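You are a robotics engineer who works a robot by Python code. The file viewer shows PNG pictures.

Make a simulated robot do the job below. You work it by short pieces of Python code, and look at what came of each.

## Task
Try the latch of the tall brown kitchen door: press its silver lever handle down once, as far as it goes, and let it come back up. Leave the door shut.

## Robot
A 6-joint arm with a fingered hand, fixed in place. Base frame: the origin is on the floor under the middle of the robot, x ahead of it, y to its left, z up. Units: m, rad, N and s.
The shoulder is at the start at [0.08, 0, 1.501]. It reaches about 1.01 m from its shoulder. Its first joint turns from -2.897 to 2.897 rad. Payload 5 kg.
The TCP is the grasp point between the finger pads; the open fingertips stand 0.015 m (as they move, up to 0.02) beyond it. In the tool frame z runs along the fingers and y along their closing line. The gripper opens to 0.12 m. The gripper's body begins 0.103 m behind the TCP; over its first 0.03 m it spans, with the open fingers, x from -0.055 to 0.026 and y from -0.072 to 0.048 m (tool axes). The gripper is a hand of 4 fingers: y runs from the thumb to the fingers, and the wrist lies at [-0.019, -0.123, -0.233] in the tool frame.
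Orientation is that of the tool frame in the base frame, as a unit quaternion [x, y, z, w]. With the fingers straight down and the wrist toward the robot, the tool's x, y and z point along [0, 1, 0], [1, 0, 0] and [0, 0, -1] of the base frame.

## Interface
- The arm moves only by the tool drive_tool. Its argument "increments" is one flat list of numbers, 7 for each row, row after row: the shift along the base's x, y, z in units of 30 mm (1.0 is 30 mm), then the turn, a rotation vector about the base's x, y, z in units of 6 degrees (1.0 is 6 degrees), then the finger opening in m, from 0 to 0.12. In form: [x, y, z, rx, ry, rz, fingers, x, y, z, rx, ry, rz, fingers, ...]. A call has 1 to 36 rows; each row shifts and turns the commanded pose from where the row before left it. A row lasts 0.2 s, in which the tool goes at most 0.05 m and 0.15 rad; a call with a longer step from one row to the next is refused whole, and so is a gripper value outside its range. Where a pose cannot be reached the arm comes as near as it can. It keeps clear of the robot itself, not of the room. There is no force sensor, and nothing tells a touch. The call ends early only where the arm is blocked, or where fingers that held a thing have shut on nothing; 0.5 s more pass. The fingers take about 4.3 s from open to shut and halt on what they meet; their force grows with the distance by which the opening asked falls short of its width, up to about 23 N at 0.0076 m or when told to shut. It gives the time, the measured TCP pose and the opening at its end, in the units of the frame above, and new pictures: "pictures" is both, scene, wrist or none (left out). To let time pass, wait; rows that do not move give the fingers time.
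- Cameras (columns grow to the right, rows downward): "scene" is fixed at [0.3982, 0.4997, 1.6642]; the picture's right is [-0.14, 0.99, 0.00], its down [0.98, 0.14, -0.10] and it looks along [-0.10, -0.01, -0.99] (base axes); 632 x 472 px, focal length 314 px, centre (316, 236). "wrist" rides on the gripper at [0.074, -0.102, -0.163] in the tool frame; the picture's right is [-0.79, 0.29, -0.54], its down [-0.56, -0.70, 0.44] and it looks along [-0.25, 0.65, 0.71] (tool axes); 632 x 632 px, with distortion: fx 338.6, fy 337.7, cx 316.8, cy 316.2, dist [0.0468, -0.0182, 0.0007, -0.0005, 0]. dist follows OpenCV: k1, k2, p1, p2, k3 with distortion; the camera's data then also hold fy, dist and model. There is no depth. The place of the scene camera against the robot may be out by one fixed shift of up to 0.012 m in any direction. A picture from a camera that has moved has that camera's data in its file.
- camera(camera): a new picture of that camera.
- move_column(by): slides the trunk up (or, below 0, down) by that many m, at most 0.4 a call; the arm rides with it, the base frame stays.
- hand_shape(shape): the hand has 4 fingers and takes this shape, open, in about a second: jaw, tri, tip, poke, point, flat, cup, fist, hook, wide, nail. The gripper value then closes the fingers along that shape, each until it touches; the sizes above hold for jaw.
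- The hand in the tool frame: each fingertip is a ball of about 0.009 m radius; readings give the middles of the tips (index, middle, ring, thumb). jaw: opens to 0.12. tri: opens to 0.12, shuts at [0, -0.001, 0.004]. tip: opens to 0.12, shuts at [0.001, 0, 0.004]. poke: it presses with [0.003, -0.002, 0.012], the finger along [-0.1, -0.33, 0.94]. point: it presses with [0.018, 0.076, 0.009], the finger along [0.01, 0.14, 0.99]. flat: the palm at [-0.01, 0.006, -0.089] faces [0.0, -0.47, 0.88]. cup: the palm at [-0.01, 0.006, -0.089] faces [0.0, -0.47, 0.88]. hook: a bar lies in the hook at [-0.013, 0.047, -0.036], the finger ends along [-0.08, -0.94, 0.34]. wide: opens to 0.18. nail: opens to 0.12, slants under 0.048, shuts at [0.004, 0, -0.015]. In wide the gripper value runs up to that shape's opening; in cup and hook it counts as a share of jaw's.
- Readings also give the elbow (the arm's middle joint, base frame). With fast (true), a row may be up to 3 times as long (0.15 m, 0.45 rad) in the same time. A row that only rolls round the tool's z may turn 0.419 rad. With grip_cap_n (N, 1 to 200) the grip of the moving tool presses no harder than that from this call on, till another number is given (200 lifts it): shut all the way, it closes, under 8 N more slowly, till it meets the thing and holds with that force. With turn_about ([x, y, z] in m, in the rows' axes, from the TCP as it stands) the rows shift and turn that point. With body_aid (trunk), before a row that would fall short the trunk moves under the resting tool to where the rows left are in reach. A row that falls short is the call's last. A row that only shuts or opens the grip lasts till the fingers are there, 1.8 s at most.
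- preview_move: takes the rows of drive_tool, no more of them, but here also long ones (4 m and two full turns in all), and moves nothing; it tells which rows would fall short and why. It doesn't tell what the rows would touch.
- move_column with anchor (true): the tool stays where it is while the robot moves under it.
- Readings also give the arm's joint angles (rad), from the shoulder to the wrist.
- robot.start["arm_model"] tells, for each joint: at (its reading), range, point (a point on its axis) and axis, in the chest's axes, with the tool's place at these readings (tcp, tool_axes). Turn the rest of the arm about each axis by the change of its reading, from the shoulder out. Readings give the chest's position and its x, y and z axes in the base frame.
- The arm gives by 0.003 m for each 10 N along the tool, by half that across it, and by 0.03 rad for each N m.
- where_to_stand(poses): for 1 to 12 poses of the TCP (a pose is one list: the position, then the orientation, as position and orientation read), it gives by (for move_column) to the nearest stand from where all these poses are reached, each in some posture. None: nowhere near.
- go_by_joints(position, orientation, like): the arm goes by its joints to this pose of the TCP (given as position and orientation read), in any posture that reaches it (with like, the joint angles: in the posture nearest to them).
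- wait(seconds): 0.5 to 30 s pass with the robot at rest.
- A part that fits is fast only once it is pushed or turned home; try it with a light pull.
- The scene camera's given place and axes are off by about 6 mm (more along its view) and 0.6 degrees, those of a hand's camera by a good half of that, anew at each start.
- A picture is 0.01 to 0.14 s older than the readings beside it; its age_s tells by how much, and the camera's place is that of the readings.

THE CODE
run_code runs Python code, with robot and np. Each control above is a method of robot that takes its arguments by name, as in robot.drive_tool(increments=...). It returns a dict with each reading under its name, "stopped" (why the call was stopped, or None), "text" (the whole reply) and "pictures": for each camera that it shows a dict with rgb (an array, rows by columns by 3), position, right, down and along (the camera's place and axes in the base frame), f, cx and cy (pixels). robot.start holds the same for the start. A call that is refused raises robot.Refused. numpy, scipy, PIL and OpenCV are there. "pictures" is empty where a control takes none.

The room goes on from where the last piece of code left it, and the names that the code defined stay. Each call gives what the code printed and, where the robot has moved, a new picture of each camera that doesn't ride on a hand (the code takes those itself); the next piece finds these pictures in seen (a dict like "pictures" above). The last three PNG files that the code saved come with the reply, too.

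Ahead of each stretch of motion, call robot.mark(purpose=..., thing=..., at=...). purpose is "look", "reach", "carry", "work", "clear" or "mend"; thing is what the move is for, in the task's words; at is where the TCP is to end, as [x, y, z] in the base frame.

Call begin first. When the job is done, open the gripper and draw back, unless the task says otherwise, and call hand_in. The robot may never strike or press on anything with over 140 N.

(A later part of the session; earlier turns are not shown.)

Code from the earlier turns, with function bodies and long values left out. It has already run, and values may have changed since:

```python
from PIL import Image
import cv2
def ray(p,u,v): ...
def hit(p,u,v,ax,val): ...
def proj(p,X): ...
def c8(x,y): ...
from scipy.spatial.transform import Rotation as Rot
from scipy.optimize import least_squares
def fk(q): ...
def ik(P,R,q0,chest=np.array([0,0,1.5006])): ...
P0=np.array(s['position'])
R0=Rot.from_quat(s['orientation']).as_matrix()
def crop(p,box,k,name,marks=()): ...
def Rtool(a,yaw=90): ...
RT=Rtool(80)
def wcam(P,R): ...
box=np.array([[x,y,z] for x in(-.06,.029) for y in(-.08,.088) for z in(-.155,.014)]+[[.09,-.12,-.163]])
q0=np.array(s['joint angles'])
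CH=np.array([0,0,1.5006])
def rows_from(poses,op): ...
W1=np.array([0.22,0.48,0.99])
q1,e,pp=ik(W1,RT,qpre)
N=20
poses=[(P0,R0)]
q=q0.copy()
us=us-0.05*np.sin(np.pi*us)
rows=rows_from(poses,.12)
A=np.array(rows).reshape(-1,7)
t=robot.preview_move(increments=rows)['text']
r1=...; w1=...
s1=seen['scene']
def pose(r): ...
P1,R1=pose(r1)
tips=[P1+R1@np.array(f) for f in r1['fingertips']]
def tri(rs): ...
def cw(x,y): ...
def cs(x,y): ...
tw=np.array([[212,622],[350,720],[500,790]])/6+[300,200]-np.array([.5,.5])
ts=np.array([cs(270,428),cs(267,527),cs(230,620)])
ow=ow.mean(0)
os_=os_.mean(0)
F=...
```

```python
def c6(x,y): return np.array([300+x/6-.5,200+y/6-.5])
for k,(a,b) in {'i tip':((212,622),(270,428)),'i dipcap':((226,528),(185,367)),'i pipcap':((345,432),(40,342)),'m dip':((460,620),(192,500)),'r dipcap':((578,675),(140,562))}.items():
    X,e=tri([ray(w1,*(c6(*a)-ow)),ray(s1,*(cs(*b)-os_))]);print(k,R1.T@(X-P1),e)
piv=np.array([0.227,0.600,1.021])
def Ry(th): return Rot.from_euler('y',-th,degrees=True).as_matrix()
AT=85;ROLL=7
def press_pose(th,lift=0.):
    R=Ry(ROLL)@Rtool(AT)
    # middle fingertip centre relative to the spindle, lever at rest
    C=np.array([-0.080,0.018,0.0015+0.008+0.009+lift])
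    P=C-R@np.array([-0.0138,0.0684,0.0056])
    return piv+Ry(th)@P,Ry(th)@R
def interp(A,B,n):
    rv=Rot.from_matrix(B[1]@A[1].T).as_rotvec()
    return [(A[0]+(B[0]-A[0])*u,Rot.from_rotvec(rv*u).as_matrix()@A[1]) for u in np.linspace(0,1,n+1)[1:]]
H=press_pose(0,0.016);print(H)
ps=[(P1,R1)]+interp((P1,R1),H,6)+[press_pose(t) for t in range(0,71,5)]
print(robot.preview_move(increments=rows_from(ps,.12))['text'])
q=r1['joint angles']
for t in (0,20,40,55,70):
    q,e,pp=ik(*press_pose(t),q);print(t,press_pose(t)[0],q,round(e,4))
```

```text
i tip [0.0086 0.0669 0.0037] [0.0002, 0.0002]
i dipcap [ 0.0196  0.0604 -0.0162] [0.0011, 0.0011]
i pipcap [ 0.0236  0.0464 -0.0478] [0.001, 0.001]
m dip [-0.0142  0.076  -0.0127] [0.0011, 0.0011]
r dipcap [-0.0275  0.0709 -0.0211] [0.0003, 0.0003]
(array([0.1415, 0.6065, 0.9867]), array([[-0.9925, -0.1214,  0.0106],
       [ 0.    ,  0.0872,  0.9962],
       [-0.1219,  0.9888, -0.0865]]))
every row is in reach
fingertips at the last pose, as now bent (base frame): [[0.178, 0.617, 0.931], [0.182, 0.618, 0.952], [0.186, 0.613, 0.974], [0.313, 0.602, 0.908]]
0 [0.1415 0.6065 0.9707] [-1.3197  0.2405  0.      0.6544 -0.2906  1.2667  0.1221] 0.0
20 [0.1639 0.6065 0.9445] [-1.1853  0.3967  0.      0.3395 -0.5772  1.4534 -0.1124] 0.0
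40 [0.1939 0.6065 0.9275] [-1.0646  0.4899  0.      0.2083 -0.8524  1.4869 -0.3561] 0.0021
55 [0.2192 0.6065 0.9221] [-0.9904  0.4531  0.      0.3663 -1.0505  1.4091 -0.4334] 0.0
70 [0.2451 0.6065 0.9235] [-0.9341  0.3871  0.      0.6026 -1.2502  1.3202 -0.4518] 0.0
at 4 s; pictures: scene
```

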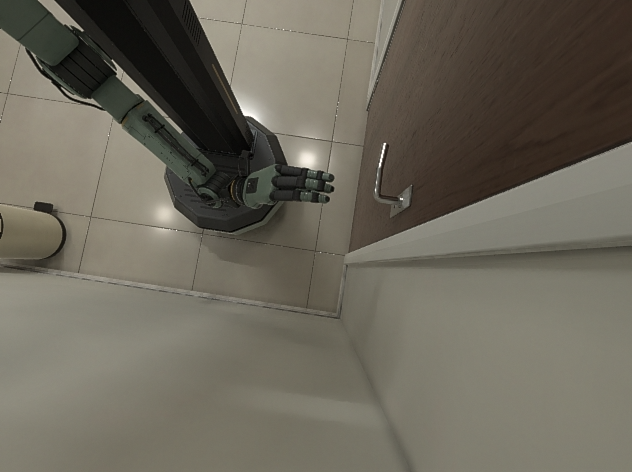

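```python
AT=80;ROLL=2
H=press_pose(0,0.02);print(H[0])
ps=[(W1,RT)]
for u in (0.15,0.36,0.58,0.78,0.92,1.0):
    P=W1+(H[0]-W1)*np.array([1-(1-u)**1.4,u,u])
    ps.append((P,Ry(ROLL*u)@RT))
robot.mark(purpose='reach',thing='silver lever handle',at=[float(x) for x in H[0]])
r2=robot.drive_tool(increments=rows_from(ps,.12),pictures='both');print(r2['text'])
w2=r2['pictures']['wrist'];s2=r2['pictures']['scene']
P2,R2=pose(r2);tips2=[P2+R2@np.array(f) for f in r2['fingertips']];print(tips2)
LV=np.array([[0.1096,0.6029,1.0184],[0.1683,0.5962,1.0248],[0.225,0.5994,1.0208]])
Image.fromarray(w2['rgb']).save('w2.png')
crop(w2,(260,240,440,420),5,'a.png',tips2+list(LV))
crop(s2,(320,120,440,230),9,'b.png',tips2+list(LV))
```

```text
[0.1355 0.6006 0.9927]
t: 6.2
position: [0.1344, 0.6016, 0.9944]
orientation: [-0.01, 0.765, 0.644, 0.015]
opening: 0.1201
shape: jaw
fingertips: [[0.0081, 0.0688, 0.0037], [-0.0138, 0.0684, 0.0056], [-0.0355, 0.0687, 0.0008], [0.0005, -0.0694, 0.0022]]
joint angles: [-1.354, 0.082, 0.0, 1.025, -0.251, 0.963, 0.213]
elbow: [0.0961, 0.0695, 1.0988]
joints allow a turn about the tool's z of: [2.793, -2.793]
trunk travel left (down, up): [-0.78, 0.06]
chest position: [-0.0002, 0.0008, 1.5006]
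chest axes: [[1.0, 0.0, 0.0001], [0.0, 1.0, -0.0003], [-0.0001, 0.0003, 1.0]]
[array([0.124 , 0.617 , 1.0612]), array([0.1459, 0.6187, 1.0613]), array([0.1675, 0.614 , 1.0632]), array([0.1363, 0.5919, 0.9257])]
at 6 s; pictures: scene, w2.png, a.png, b.png
```

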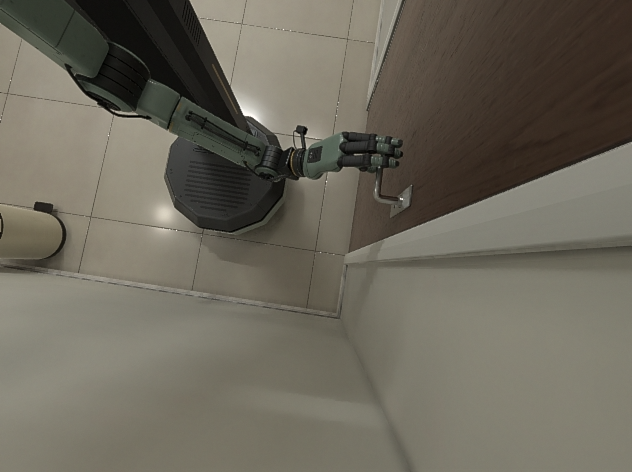

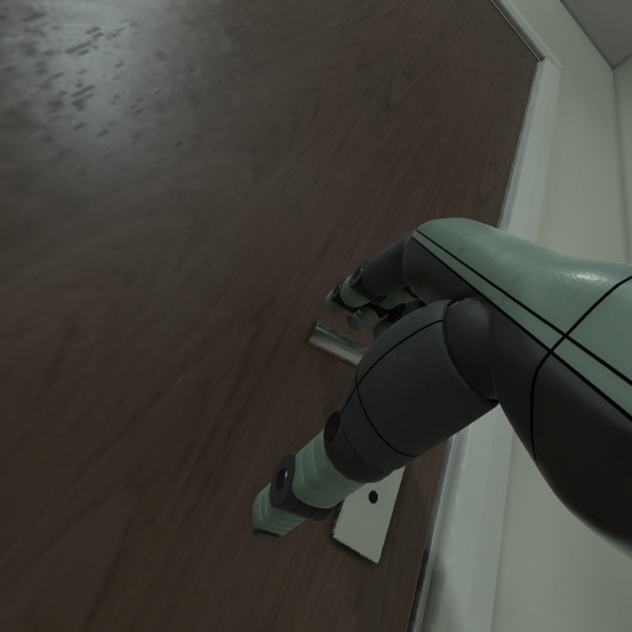

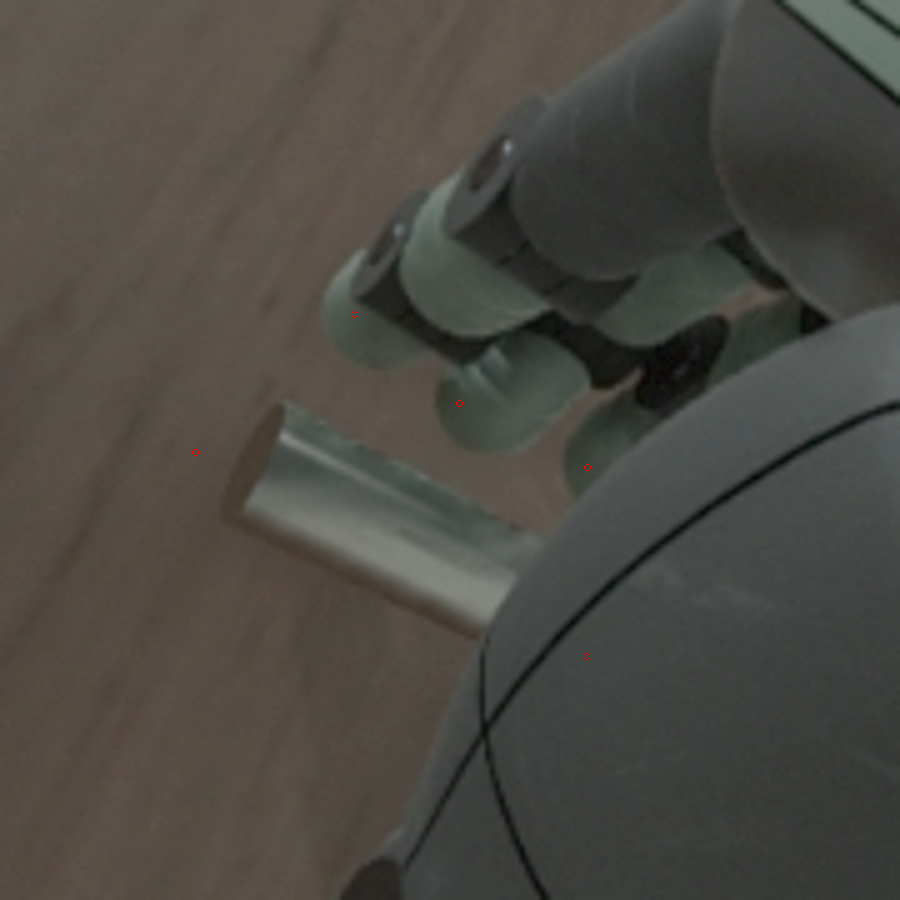

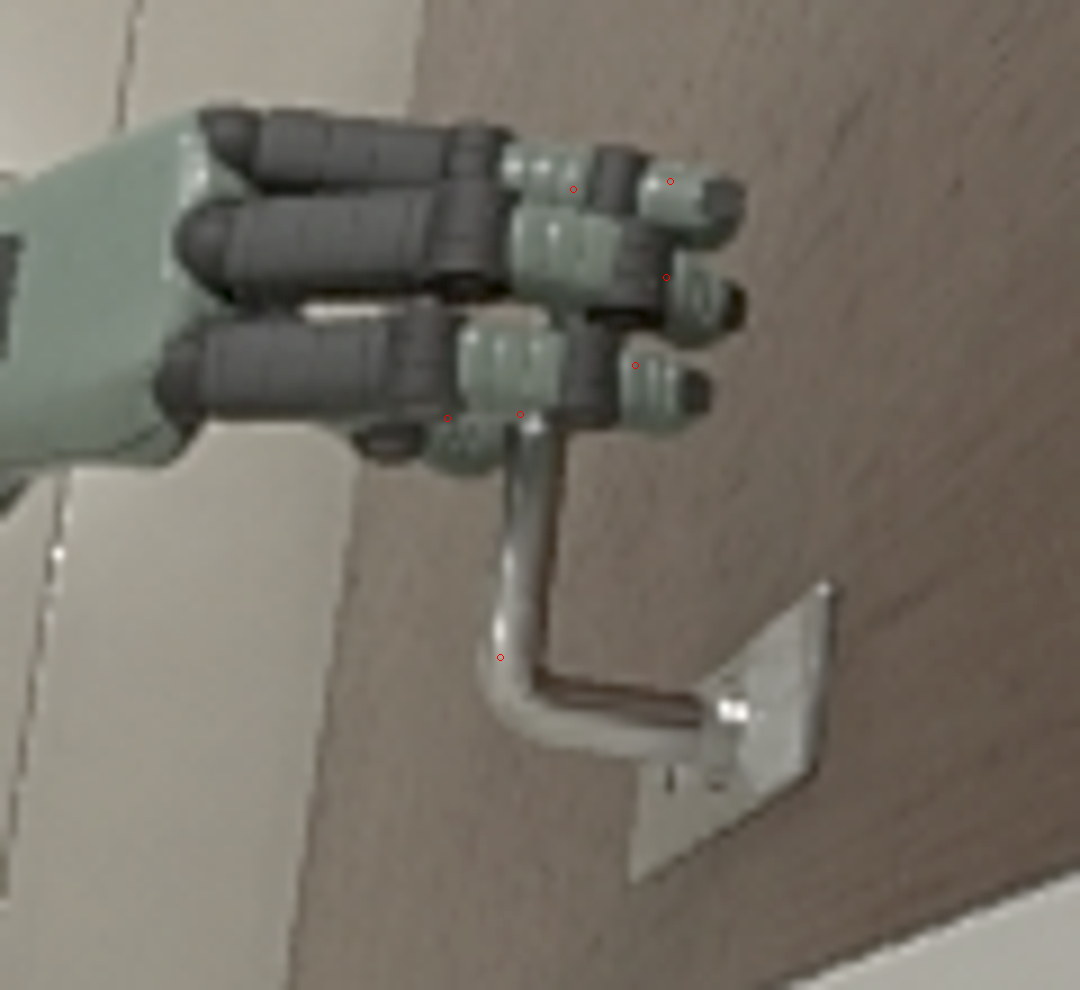

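```python
def c2(x,y): return np.array([260+x/5-.5,240+y/5-.5])
ow2=(tw-np.array([proj(w2,X) for X in tips2[:3]])).mean(0);print(ow2)
print(tri([ray(w1,*(cw(113,167)-ow)),ray(s1,*(cs(774,125)-os_)),ray(w2,*(c2(254,463)-ow2))]))
print(tri([ray(s1,*(cs(774,133)-os_)),ray(w2,*(c2(254,463)-ow2))]))
print(tri([ray(w1,*(cw(113,167)-ow)),ray(w2,*(c2(254,463)-ow2))]))
print(tri([ray(w1,*(cw(113,167))),ray(w2,*(c2(254,463)))]))
print('key',tri([ray(w1,*(cw(459,785))),ray(w2,372.7,496.5)]),tri([ray(w1,*(cw(459,785)-ow)),ray(w2,*(np.array([372.7,496.5])-ow2))]))
```

```text
[ 5.5417 -0.6063]
(array([0.1111, 0.6021, 1.0187]), [0.0011, 0.0021, 0.0026])
(array([0.1127, 0.6027, 1.0198]), [0.0013, 0.0013])
(array([0.1115, 0.5944, 1.0149]), [0.0003, 0.0003])
(array([0.1148, 0.5957, 1.0182]), [0.0001, 0.0001])
key (array([0.229 , 0.6434, 0.9669]), [0.0002, 0.0002]) (array([0.2235, 0.6419, 0.9641]), [0.0003, 0.0003])
at 6 s; pictures: none, as the robot has not moved
```

```python
piv=np.array([0.228,0.600,1.021])
cur=H;log=[]
def go(pl,purpose,pics='both'):
    global cur
    robot.mark(purpose=purpose,thing='silver lever handle',at=[float(x) for x in pl[-1][0]])
    r=robot.drive_tool(increments=rows_from([cur]+pl,.12),pictures=pics);cur=pl[-1]
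    P,R=pose(r);print(r['text']);print('stopped',r['stopped'])
    print('err tool',cur[1].T@(P-cur[0]),'rot',np.degrees(Rot.from_matrix(cur[1].T@R).as_rotvec()))
    print('finger give',np.array(r['fingertips'])-np.array(r2['fingertips']))
    log.append(r);return r
def show(r,ths):
    w=r['pictures']['wrist'];sc=dict(r['pictures']['scene']);sc['cx']+=os_[0];sc['cy']+=os_[1]
    Image.fromarray(w['rgb']).save('w.png')
    crop(w,(260,220,440,400),5,'a.png')
    crop(sc,(320,130,430,230),9,'b.png',[piv+Ry(t)@(X-piv) for t in ths for X in LV])
r3=go([press_pose(0,.008),press_pose(0,0)]+[press_pose(t) for t in (4,8,12,16,20,24,28)],'work')
show(r3,[28])
```

```text
t: 8.5
position: [0.1682, 0.6022, 0.9357]
orientation: [-0.168, 0.739, 0.622, 0.197]
opening: 0.1183
shape: jaw
fingertips: [[0.0072, 0.0672, 0.0044], [-0.0138, 0.0684, 0.0056], [-0.0355, 0.0687, 0.0008], [0.0005, -0.0694, 0.0022]]
joint angles: [-1.175, 0.246, 0.0, 0.66, -0.632, 1.232, -0.047]
elbow: [0.1328, 0.1256, 1.1153]
joints allow a turn about the tool's z of: [3.316, -2.269]
trunk travel left (down, up): [-0.78, 0.06]
chest position: [-0.0003, 0.0001, 1.5006]
chest axes: [[1.0, 0.0001, 0.0001], [-0.0001, 1.0, 0.0002], [-0.0001, -0.0002, 1.0]]
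stopped None
err tool [0.0013 0.0014 0.0014] rot [-0.2228  0.181  -0.0411]
finger give [[-0.0009 -0.0016  0.0007]
 [ 0.      0.      0.    ]
 [ 0.      0.      0.    ]
 [ 0.      0.      0.    ]]
at 8 s; pictures: scene, w.png, a.png, b.png
```

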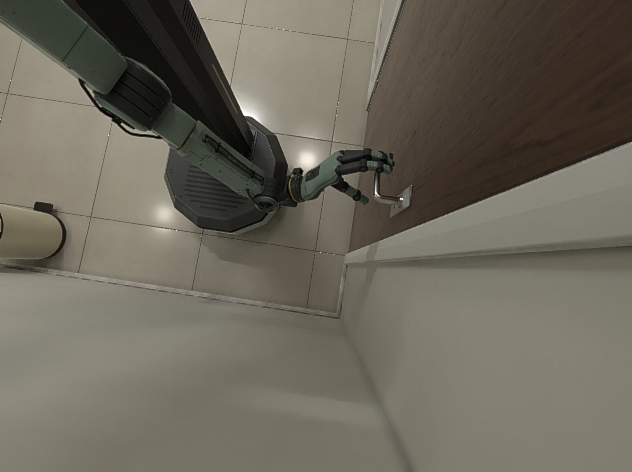

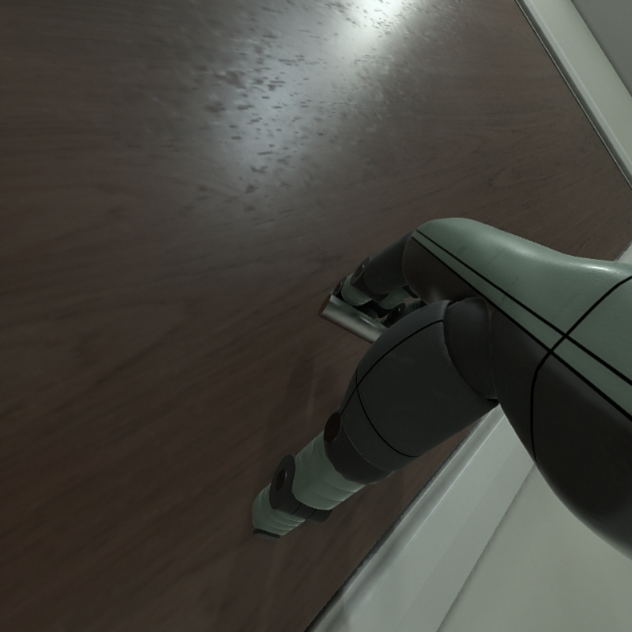

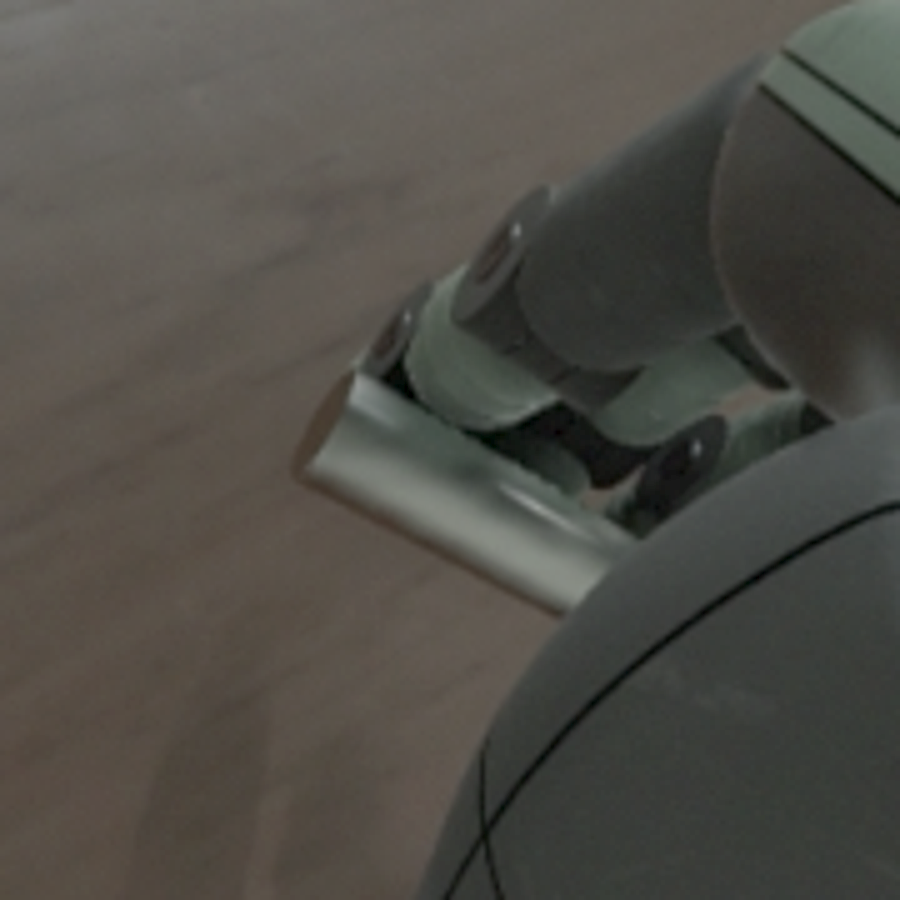

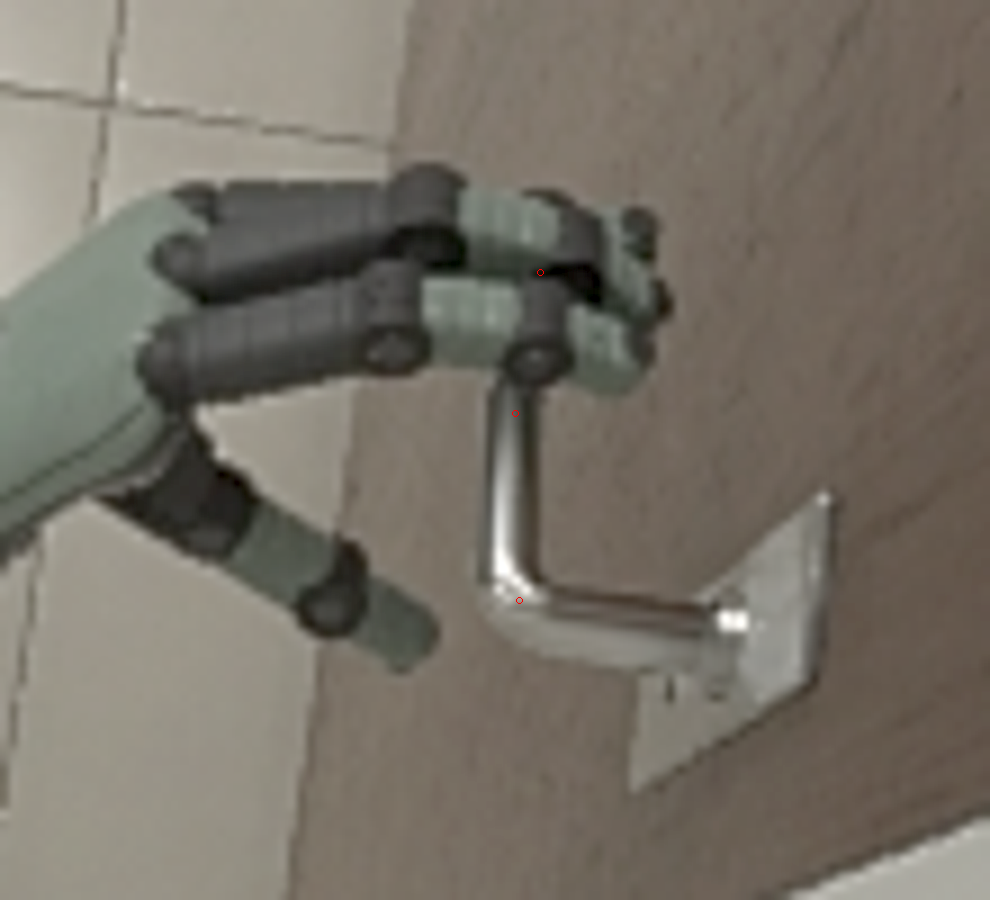

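```python
def gray(p): return cv2.cvtColor(p['rgb'],cv2.COLOR_RGB2GRAY).astype(np.float32)
T=gray(r3['pictures']['wrist'])[298:326,314:342];tip3=np.array([260+328/5-.5,220+425/5-.5])
def sub(m):
    _,mx,_,(x,y)=cv2.minMaxLoc(m)
    f=lambda a,b,c:0.5*(a-c)/(a-2*b+c)
    return np.array([x+f(*m[y,x-1:x+2]),y+f(*m[y-1:y+2,x])]),mx
def rect(w,yd=.652):
    xs=np.arange(-.05,.33,.001);zs=np.arange(1.35,.85,-.001)
    X,Z=np.meshgrid(xs,zs);D=np.stack([X,X*0+yd,Z],-1).reshape(-1,3)-w['position']
    c=D@np.c_[w['right'],w['down'],w['along']]
    x=c[:,0]/c[:,2];y=c[:,1]/c[:,2];r_=x*x+y*y;k=1+.0468*r_-.0182*r_**2
    return cv2.remap(gray(w),(w['cx']+w['f']*x*k).reshape(X.shape).astype('f4'),(w['cy']+w['fy']*y*k).reshape(X.shape).astype('f4'),cv2.INTER_CUBIC)
TP=gray(s1)[181:221,392:416]
def ang(X): return np.degrees(np.arctan2(piv[2]-X[2],piv[0]-X[0]))
a0=ang(hit(w2,*(c2(254,463)-ow2),1,.602))
def meas(r):
    w=r['pictures']['wrist']
    d,mx=sub(cv2.matchTemplate(gray(w)[278:346,294:362],T,cv2.TM_CCOEFF_NORMED));d-=20
    X=hit(w,*(tip3+d-ow2),1,.602)
    e,m2=sub(cv2.matchTemplate(gray(r['pictures']['scene'])[171:231,382:426],TP,cv2.TM_CCOEFF_NORMED));e-=10
    print('tip shift px',d,round(mx,2),'lever angle',round(ang(X)-a0,1),'plate shift px',e,round(m2,2))
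meas(r3)
r4=go([press_pose(t) for t in (30.5,32.5)],'work');meas(r4);show(r4,[32.5])
Image.fromarray(np.clip(np.hstack([rect(r3['pictures']['wrist']),rect(r4['pictures']['wrist'])])*2.2,0,255).astype('u1')).save('w.png')
```

```text
tip shift px [ 0.0114 -0.0012] 1.0 lever angle 25.4 plate shift px [0.0298 0.0001] 0.99
t: 9.4
position: [0.175, 0.6002, 0.9308]
orientation: [-0.192, 0.731, 0.615, 0.227]
opening: 0.118
shape: jaw
fingertips: [[0.0084, 0.0667, 0.004], [-0.0138, 0.0684, 0.0056], [-0.0355, 0.0687, 0.0008], [0.0005, -0.0694, 0.0022]]
joint angles: [-1.147, 0.265, 0.0, 0.627, -0.686, 1.253, -0.094]
elbow: [0.1421, 0.1311, 1.1204]
joints allow a turn about the tool's z of: [0.524, -2.269]
trunk travel left (down, up): [-0.78, 0.06]
chest position: [-0.0005, 0.0002, 1.5006]
chest axes: [[1.0, 0.0001, 0.0003], [-0.0001, 1.0, 0.0001], [-0.0003, -0.0001, 1.0]]
stopped None
err tool [ 0.0017  0.0007 -0.0005] rot [-0.1753  0.0714 -0.0882]
finger give [[ 0.0003 -0.0021  0.0003]
 [ 0.      0.      0.    ]
 [ 0.      0.      0.    ]
 [ 0.      0.      0.    ]]
tip shift px [-0.0689 -1.3133] 0.96 lever angle 30.0 plate shift px [ 0.0334 -0.0044] 0.98
at 9 s; pictures: scene, a.png, b.png, w.png
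```

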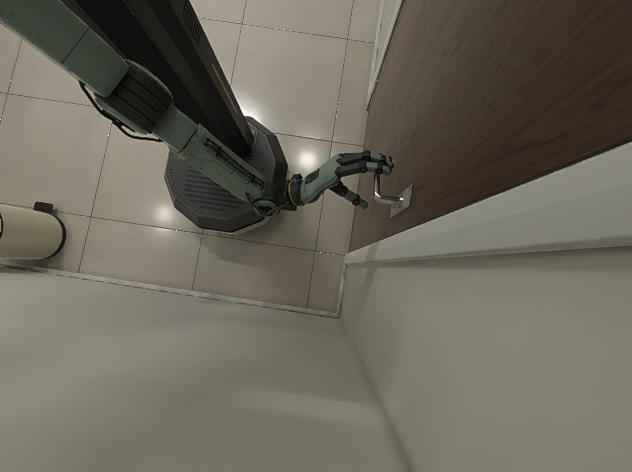

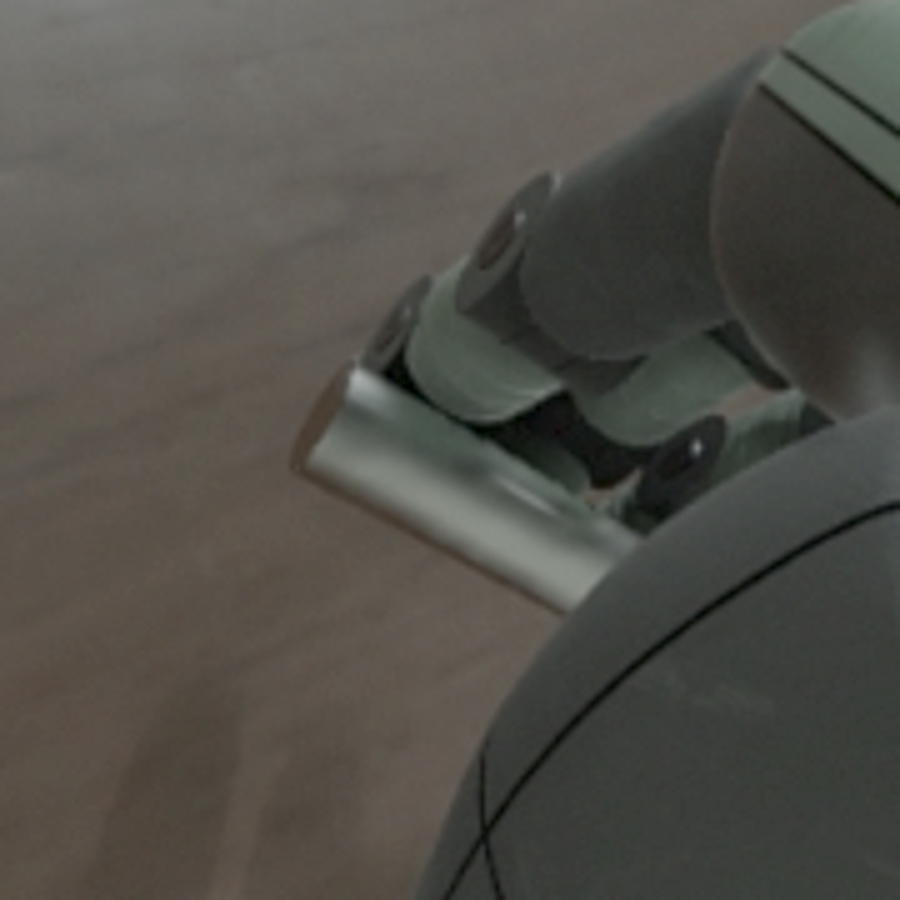

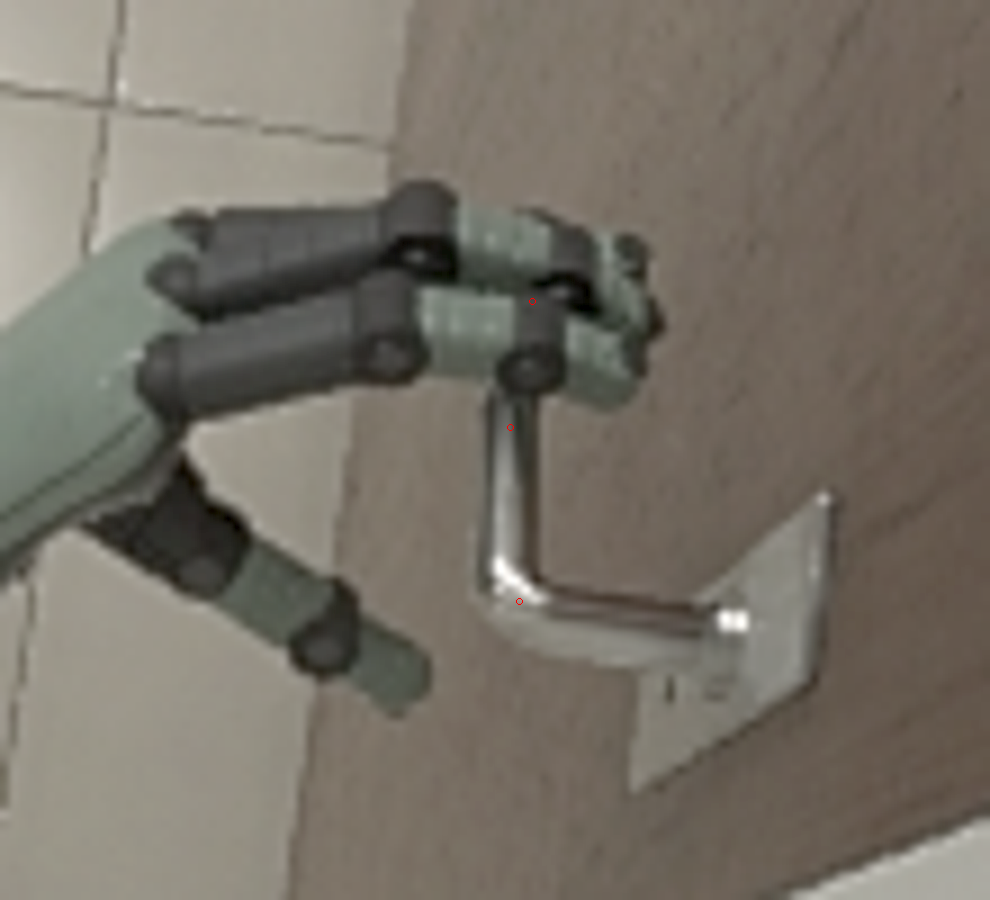

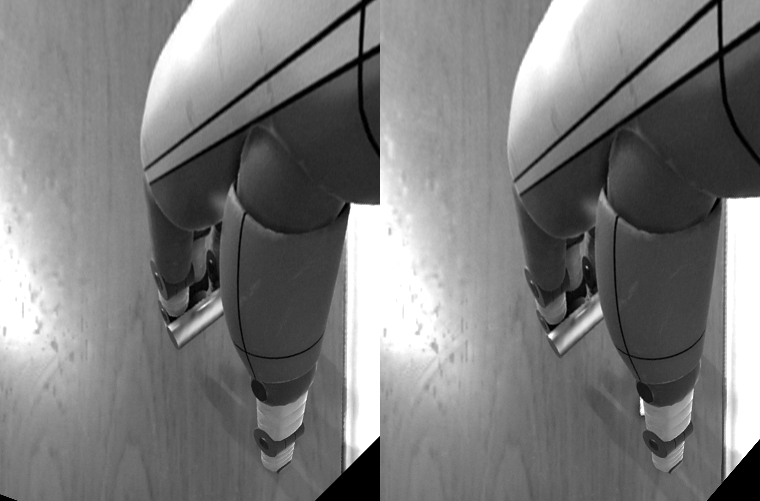

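```python
r5=go([press_pose(t) for t in (35,37.5)],'work');meas(r5);show(r5,[37.5])
```

```text
t: 10.3
position: [0.1834, 0.6014, 0.9278]
orientation: [-0.219, 0.72, 0.606, 0.257]
opening: 0.1188
shape: jaw
fingertips: [[0.0086, 0.0607, 0.0061], [-0.0138, 0.0684, 0.0056], [-0.0355, 0.0687, 0.0008], [0.0005, -0.0694, 0.0022]]
joint angles: [-1.117, 0.284, 0.0, 0.604, -0.754, 1.269, -0.141]
elbow: [0.1478, 0.1374, 1.1198]
joints allow a turn about the tool's z of: [0.349, -2.094]
trunk travel left (down, up): [-0.78, 0.06]
chest position: [-0.0004, -0.0, 1.5019]
chest axes: [[1.0, 0.0001, 0.0005], [-0.0001, 1.0, 0.0004], [-0.0005, -0.0004, 1.0]]
stopped None
err tool [0.0006 0.0017 0.0005] rot [-0.2522  0.2232 -0.0132]
finger give [[ 0.0005 -0.0081  0.0024]
 [ 0.      0.      0.    ]
 [ 0.      0.      0.    ]
 [ 0.      0.      0.    ]]
tip shift px [-3.6662  7.0127] 0.83 lever angle 38.2 plate shift px [ 0.04   -0.0295] 0.92
at 10 s; pictures: scene, w.png, a.png, b.png
```

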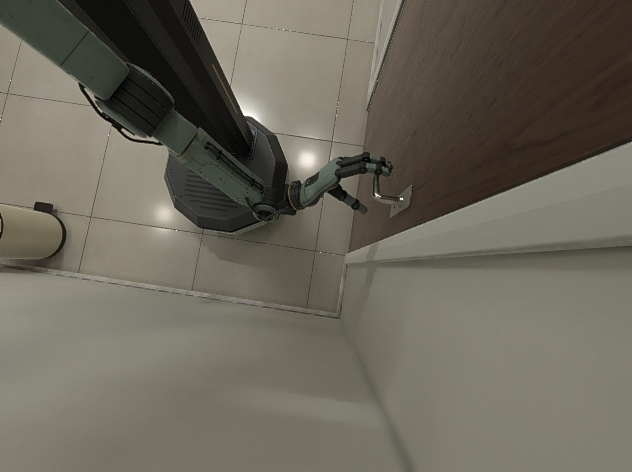

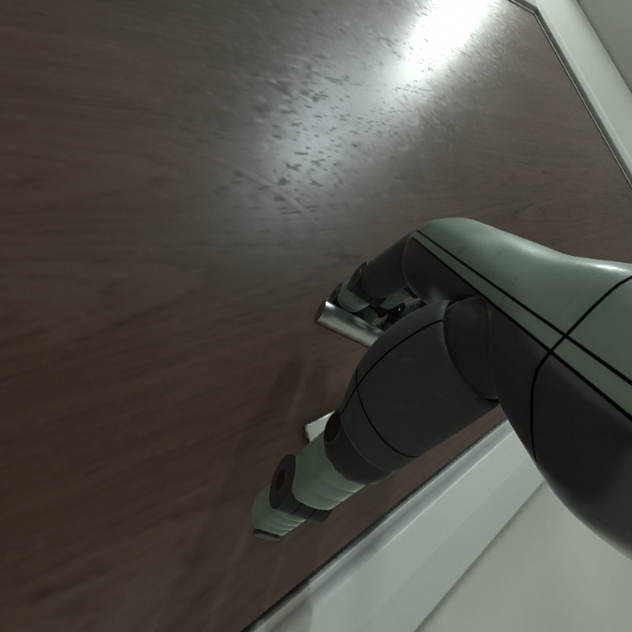

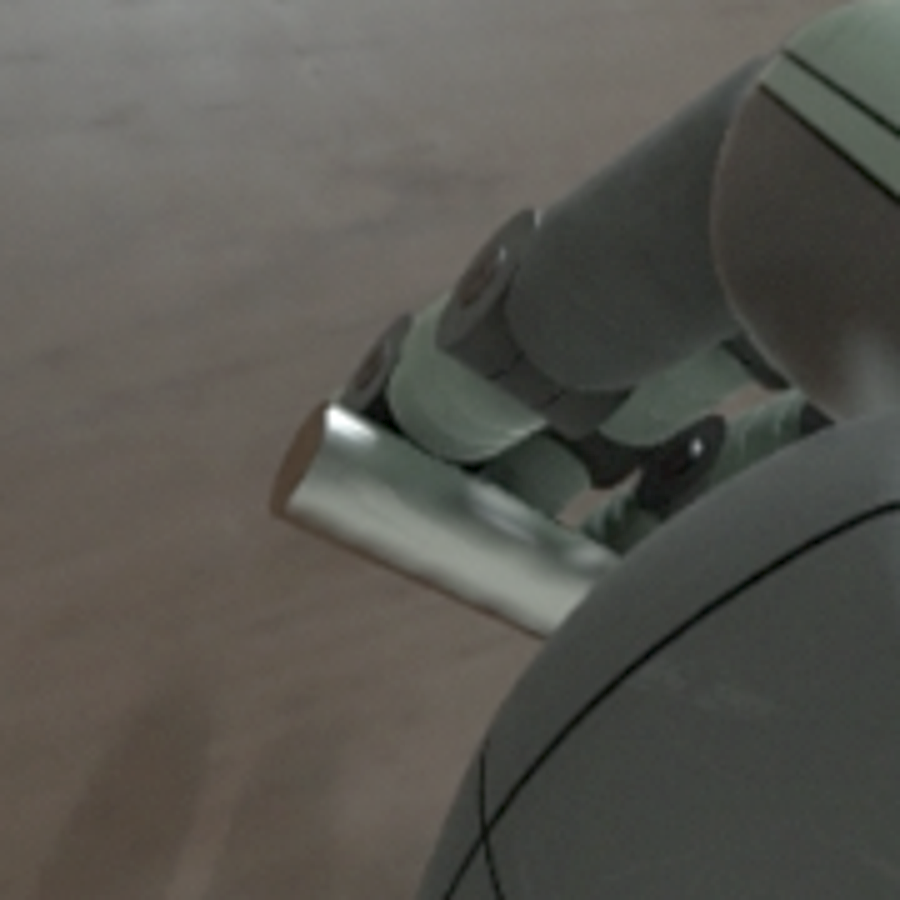

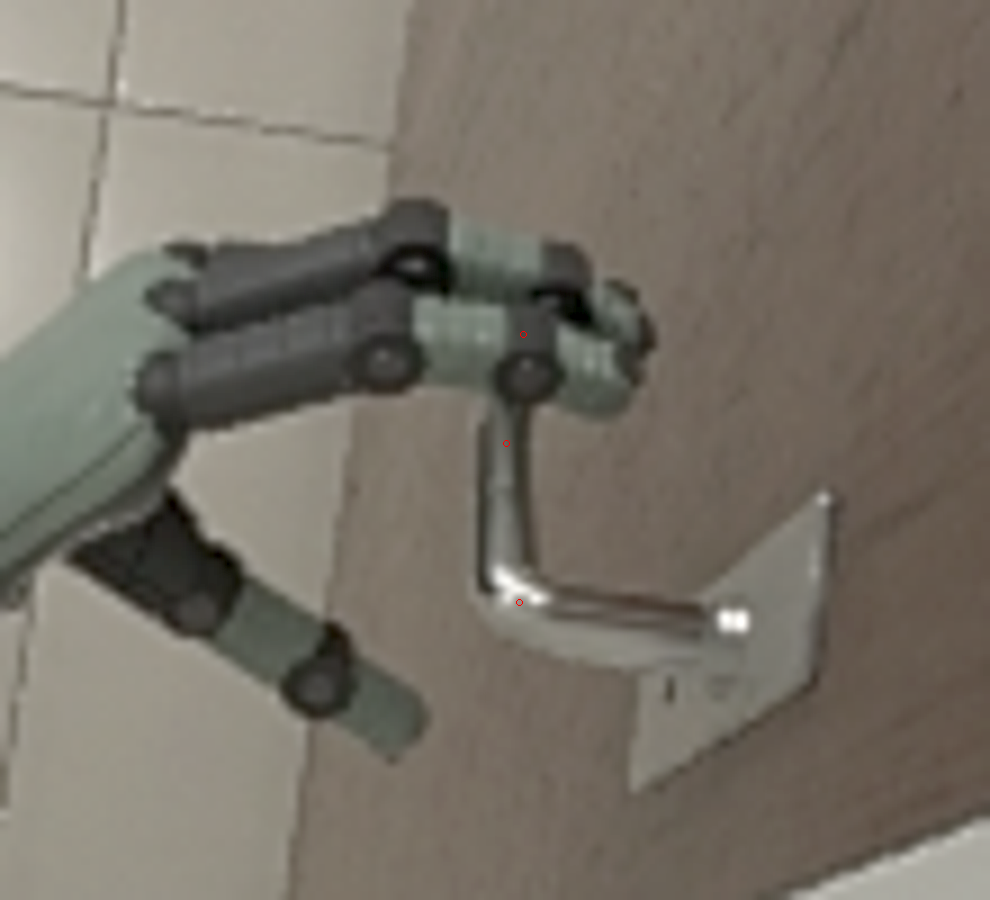

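```python
r6=go([press_pose(t) for t in (40,42.5)],'work');meas(r6);show(r6,[42.5])
```

```text
t: 11.4
position: [0.1904, 0.5999, 0.9243]
orientation: [-0.243, 0.709, 0.596, 0.288]
opening: 0.1181
shape: jaw
fingertips: [[0.0083, 0.0649, 0.0051], [-0.0138, 0.0684, 0.0056], [-0.0355, 0.0687, 0.0008], [0.0005, -0.0694, 0.0022]]
joint angles: [-1.091, 0.291, 0.0, 0.602, -0.813, 1.271, -0.185]
elbow: [0.1473, 0.1365, 1.123]
joints allow a turn about the tool's z of: [0.175, -2.094]
trunk travel left (down, up): [-0.78, 0.06]
chest position: [-0.0009, 0.0002, 1.5019]
chest axes: [[1.0, 0.0003, 0.0009], [-0.0003, 1.0, 0.0003], [-0.0009, -0.0003, 1.0]]
stopped None
err tool [ 0.0015  0.0023 -0.0011] rot [-0.1321  0.1108  0.2079]
finger give [[ 0.0002 -0.0039  0.0014]
 [ 0.      0.      0.    ]
 [ 0.      0.      0.    ]
 [ 0.      0.      0.    ]]
tip shift px [-0.527   1.7355] 0.76 lever angle 39.8 plate shift px [ 0.0447 -0.022 ] 0.92
at 11 s; pictures: scene, w.png, a.png, b.png
```

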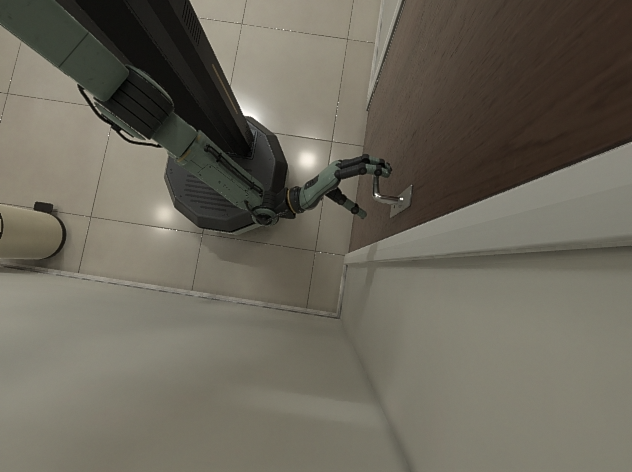

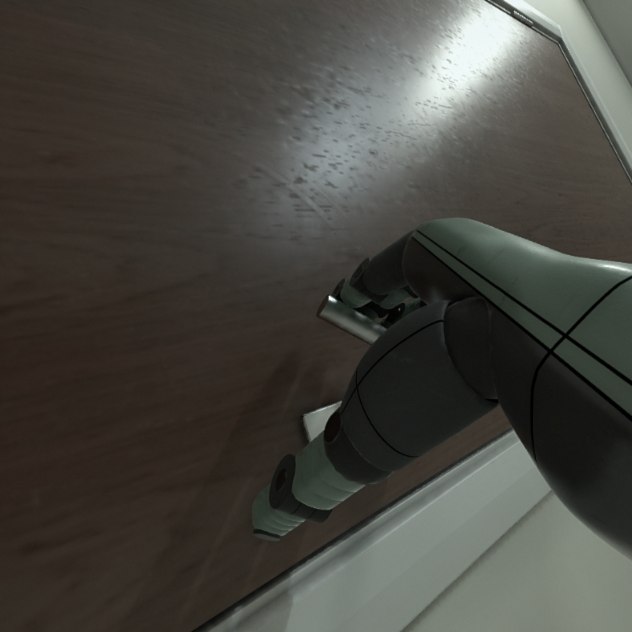

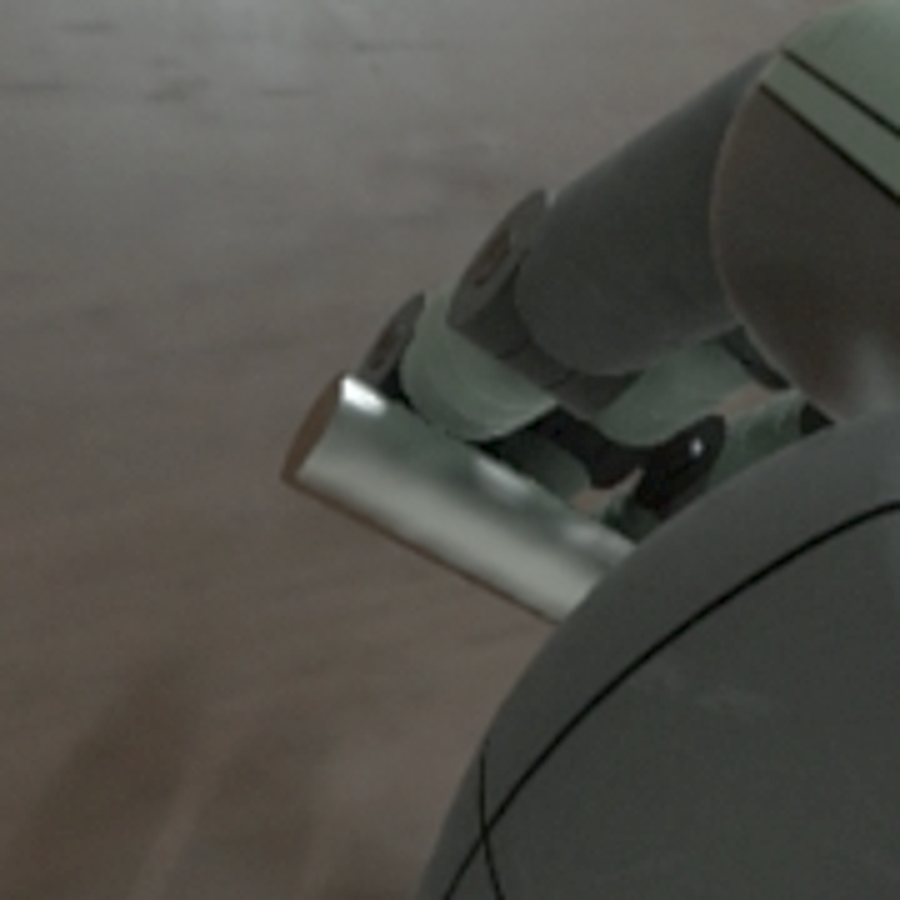

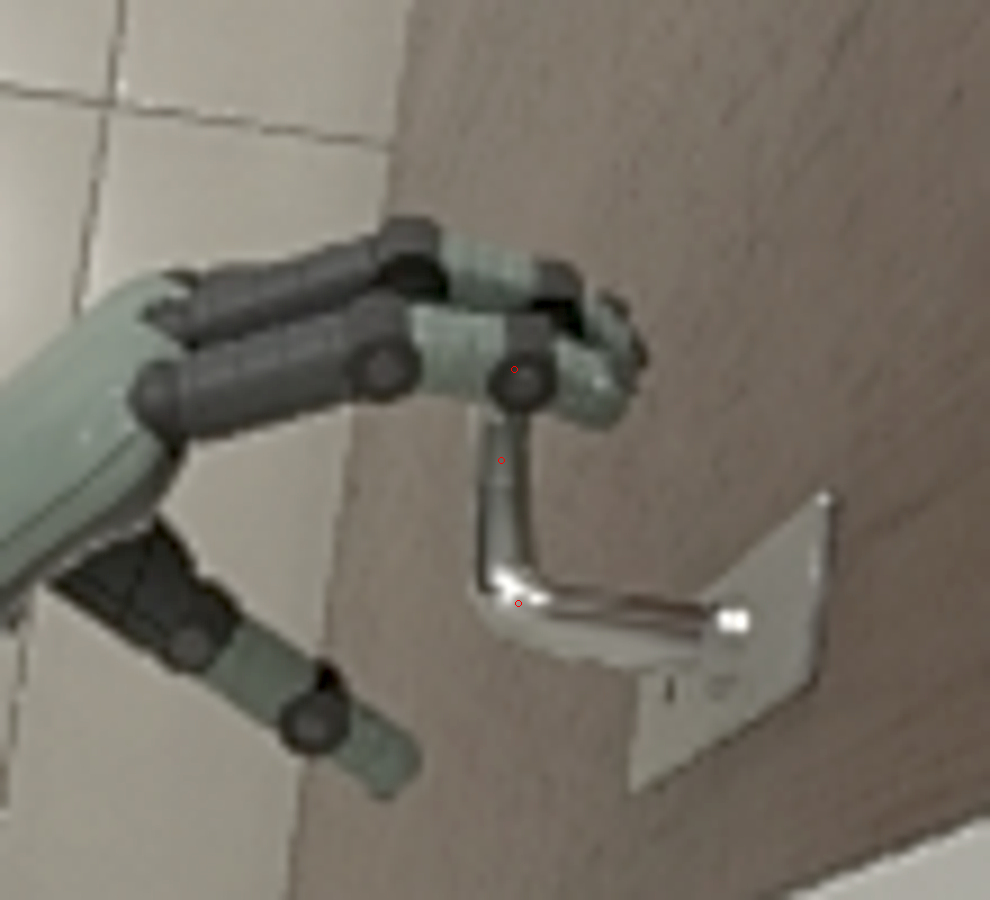

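```python
r7=go([press_pose(t) for t in (44.5,46.5)],'work');meas(r7);show(r7,[46.5])
def strip(rs):
    Image.fromarray(np.hstack([np.array(Image.fromarray(r['pictures']['scene']['rgb']).crop((366,168,392,208)).resize((312,480),Image.BICUBIC)) for r in rs])).save('w.png')
    for a,b in zip(rs[:-1],rs[1:]): print('lever patch rms',np.sqrt(((gray(a['pictures']['scene'])-gray(b['pictures']['scene']))[182:204,371:400]**2).mean()))
strip([r3,r4,r5,r6,r7])
```

```text
t: 12.3
position: [0.1945, 0.6018, 0.9244]
orientation: [-0.263, 0.697, 0.59, 0.312]
opening: 0.1181
shape: jaw
fingertips: [[0.0065, 0.0676, 0.0041], [-0.0138, 0.0684, 0.0056], [-0.0355, 0.0687, 0.0008], [0.0005, -0.0694, 0.0022]]
joint angles: [-1.075, 0.293, 0.0, 0.616, -0.859, 1.267, -0.222]
elbow: [0.1536, 0.136, 1.1229]
joints allow a turn about the tool's z of: [0.175, -2.094]
trunk travel left (down, up): [-0.78, 0.06]
chest position: [-0.0023, -0.0011, 1.5013]
chest axes: [[1.0, 0.0005, 0.0015], [-0.0005, 1.0, 0.0007], [-0.0015, -0.0007, 1.0]]
stopped None
err tool [0.0014 0.0063 0.0001] rot [-0.4552 -0.0283  0.3548]
finger give [[-0.0016 -0.0012  0.0004]
 [ 0.      0.      0.    ]
 [ 0.      0.      0.    ]
 [ 0.      0.      0.    ]]
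tip shift px [ 2.7397 -2.0122] 0.68 lever angle 39.6 plate shift px [ 0.0492 -0.0207] 0.92
lever patch rms 11.354987
lever patch rms 15.012482
lever patch rms 5.0223637
lever patch rms 1.7225227
at 12 s; pictures: scene, a.png, b.png, w.png
```

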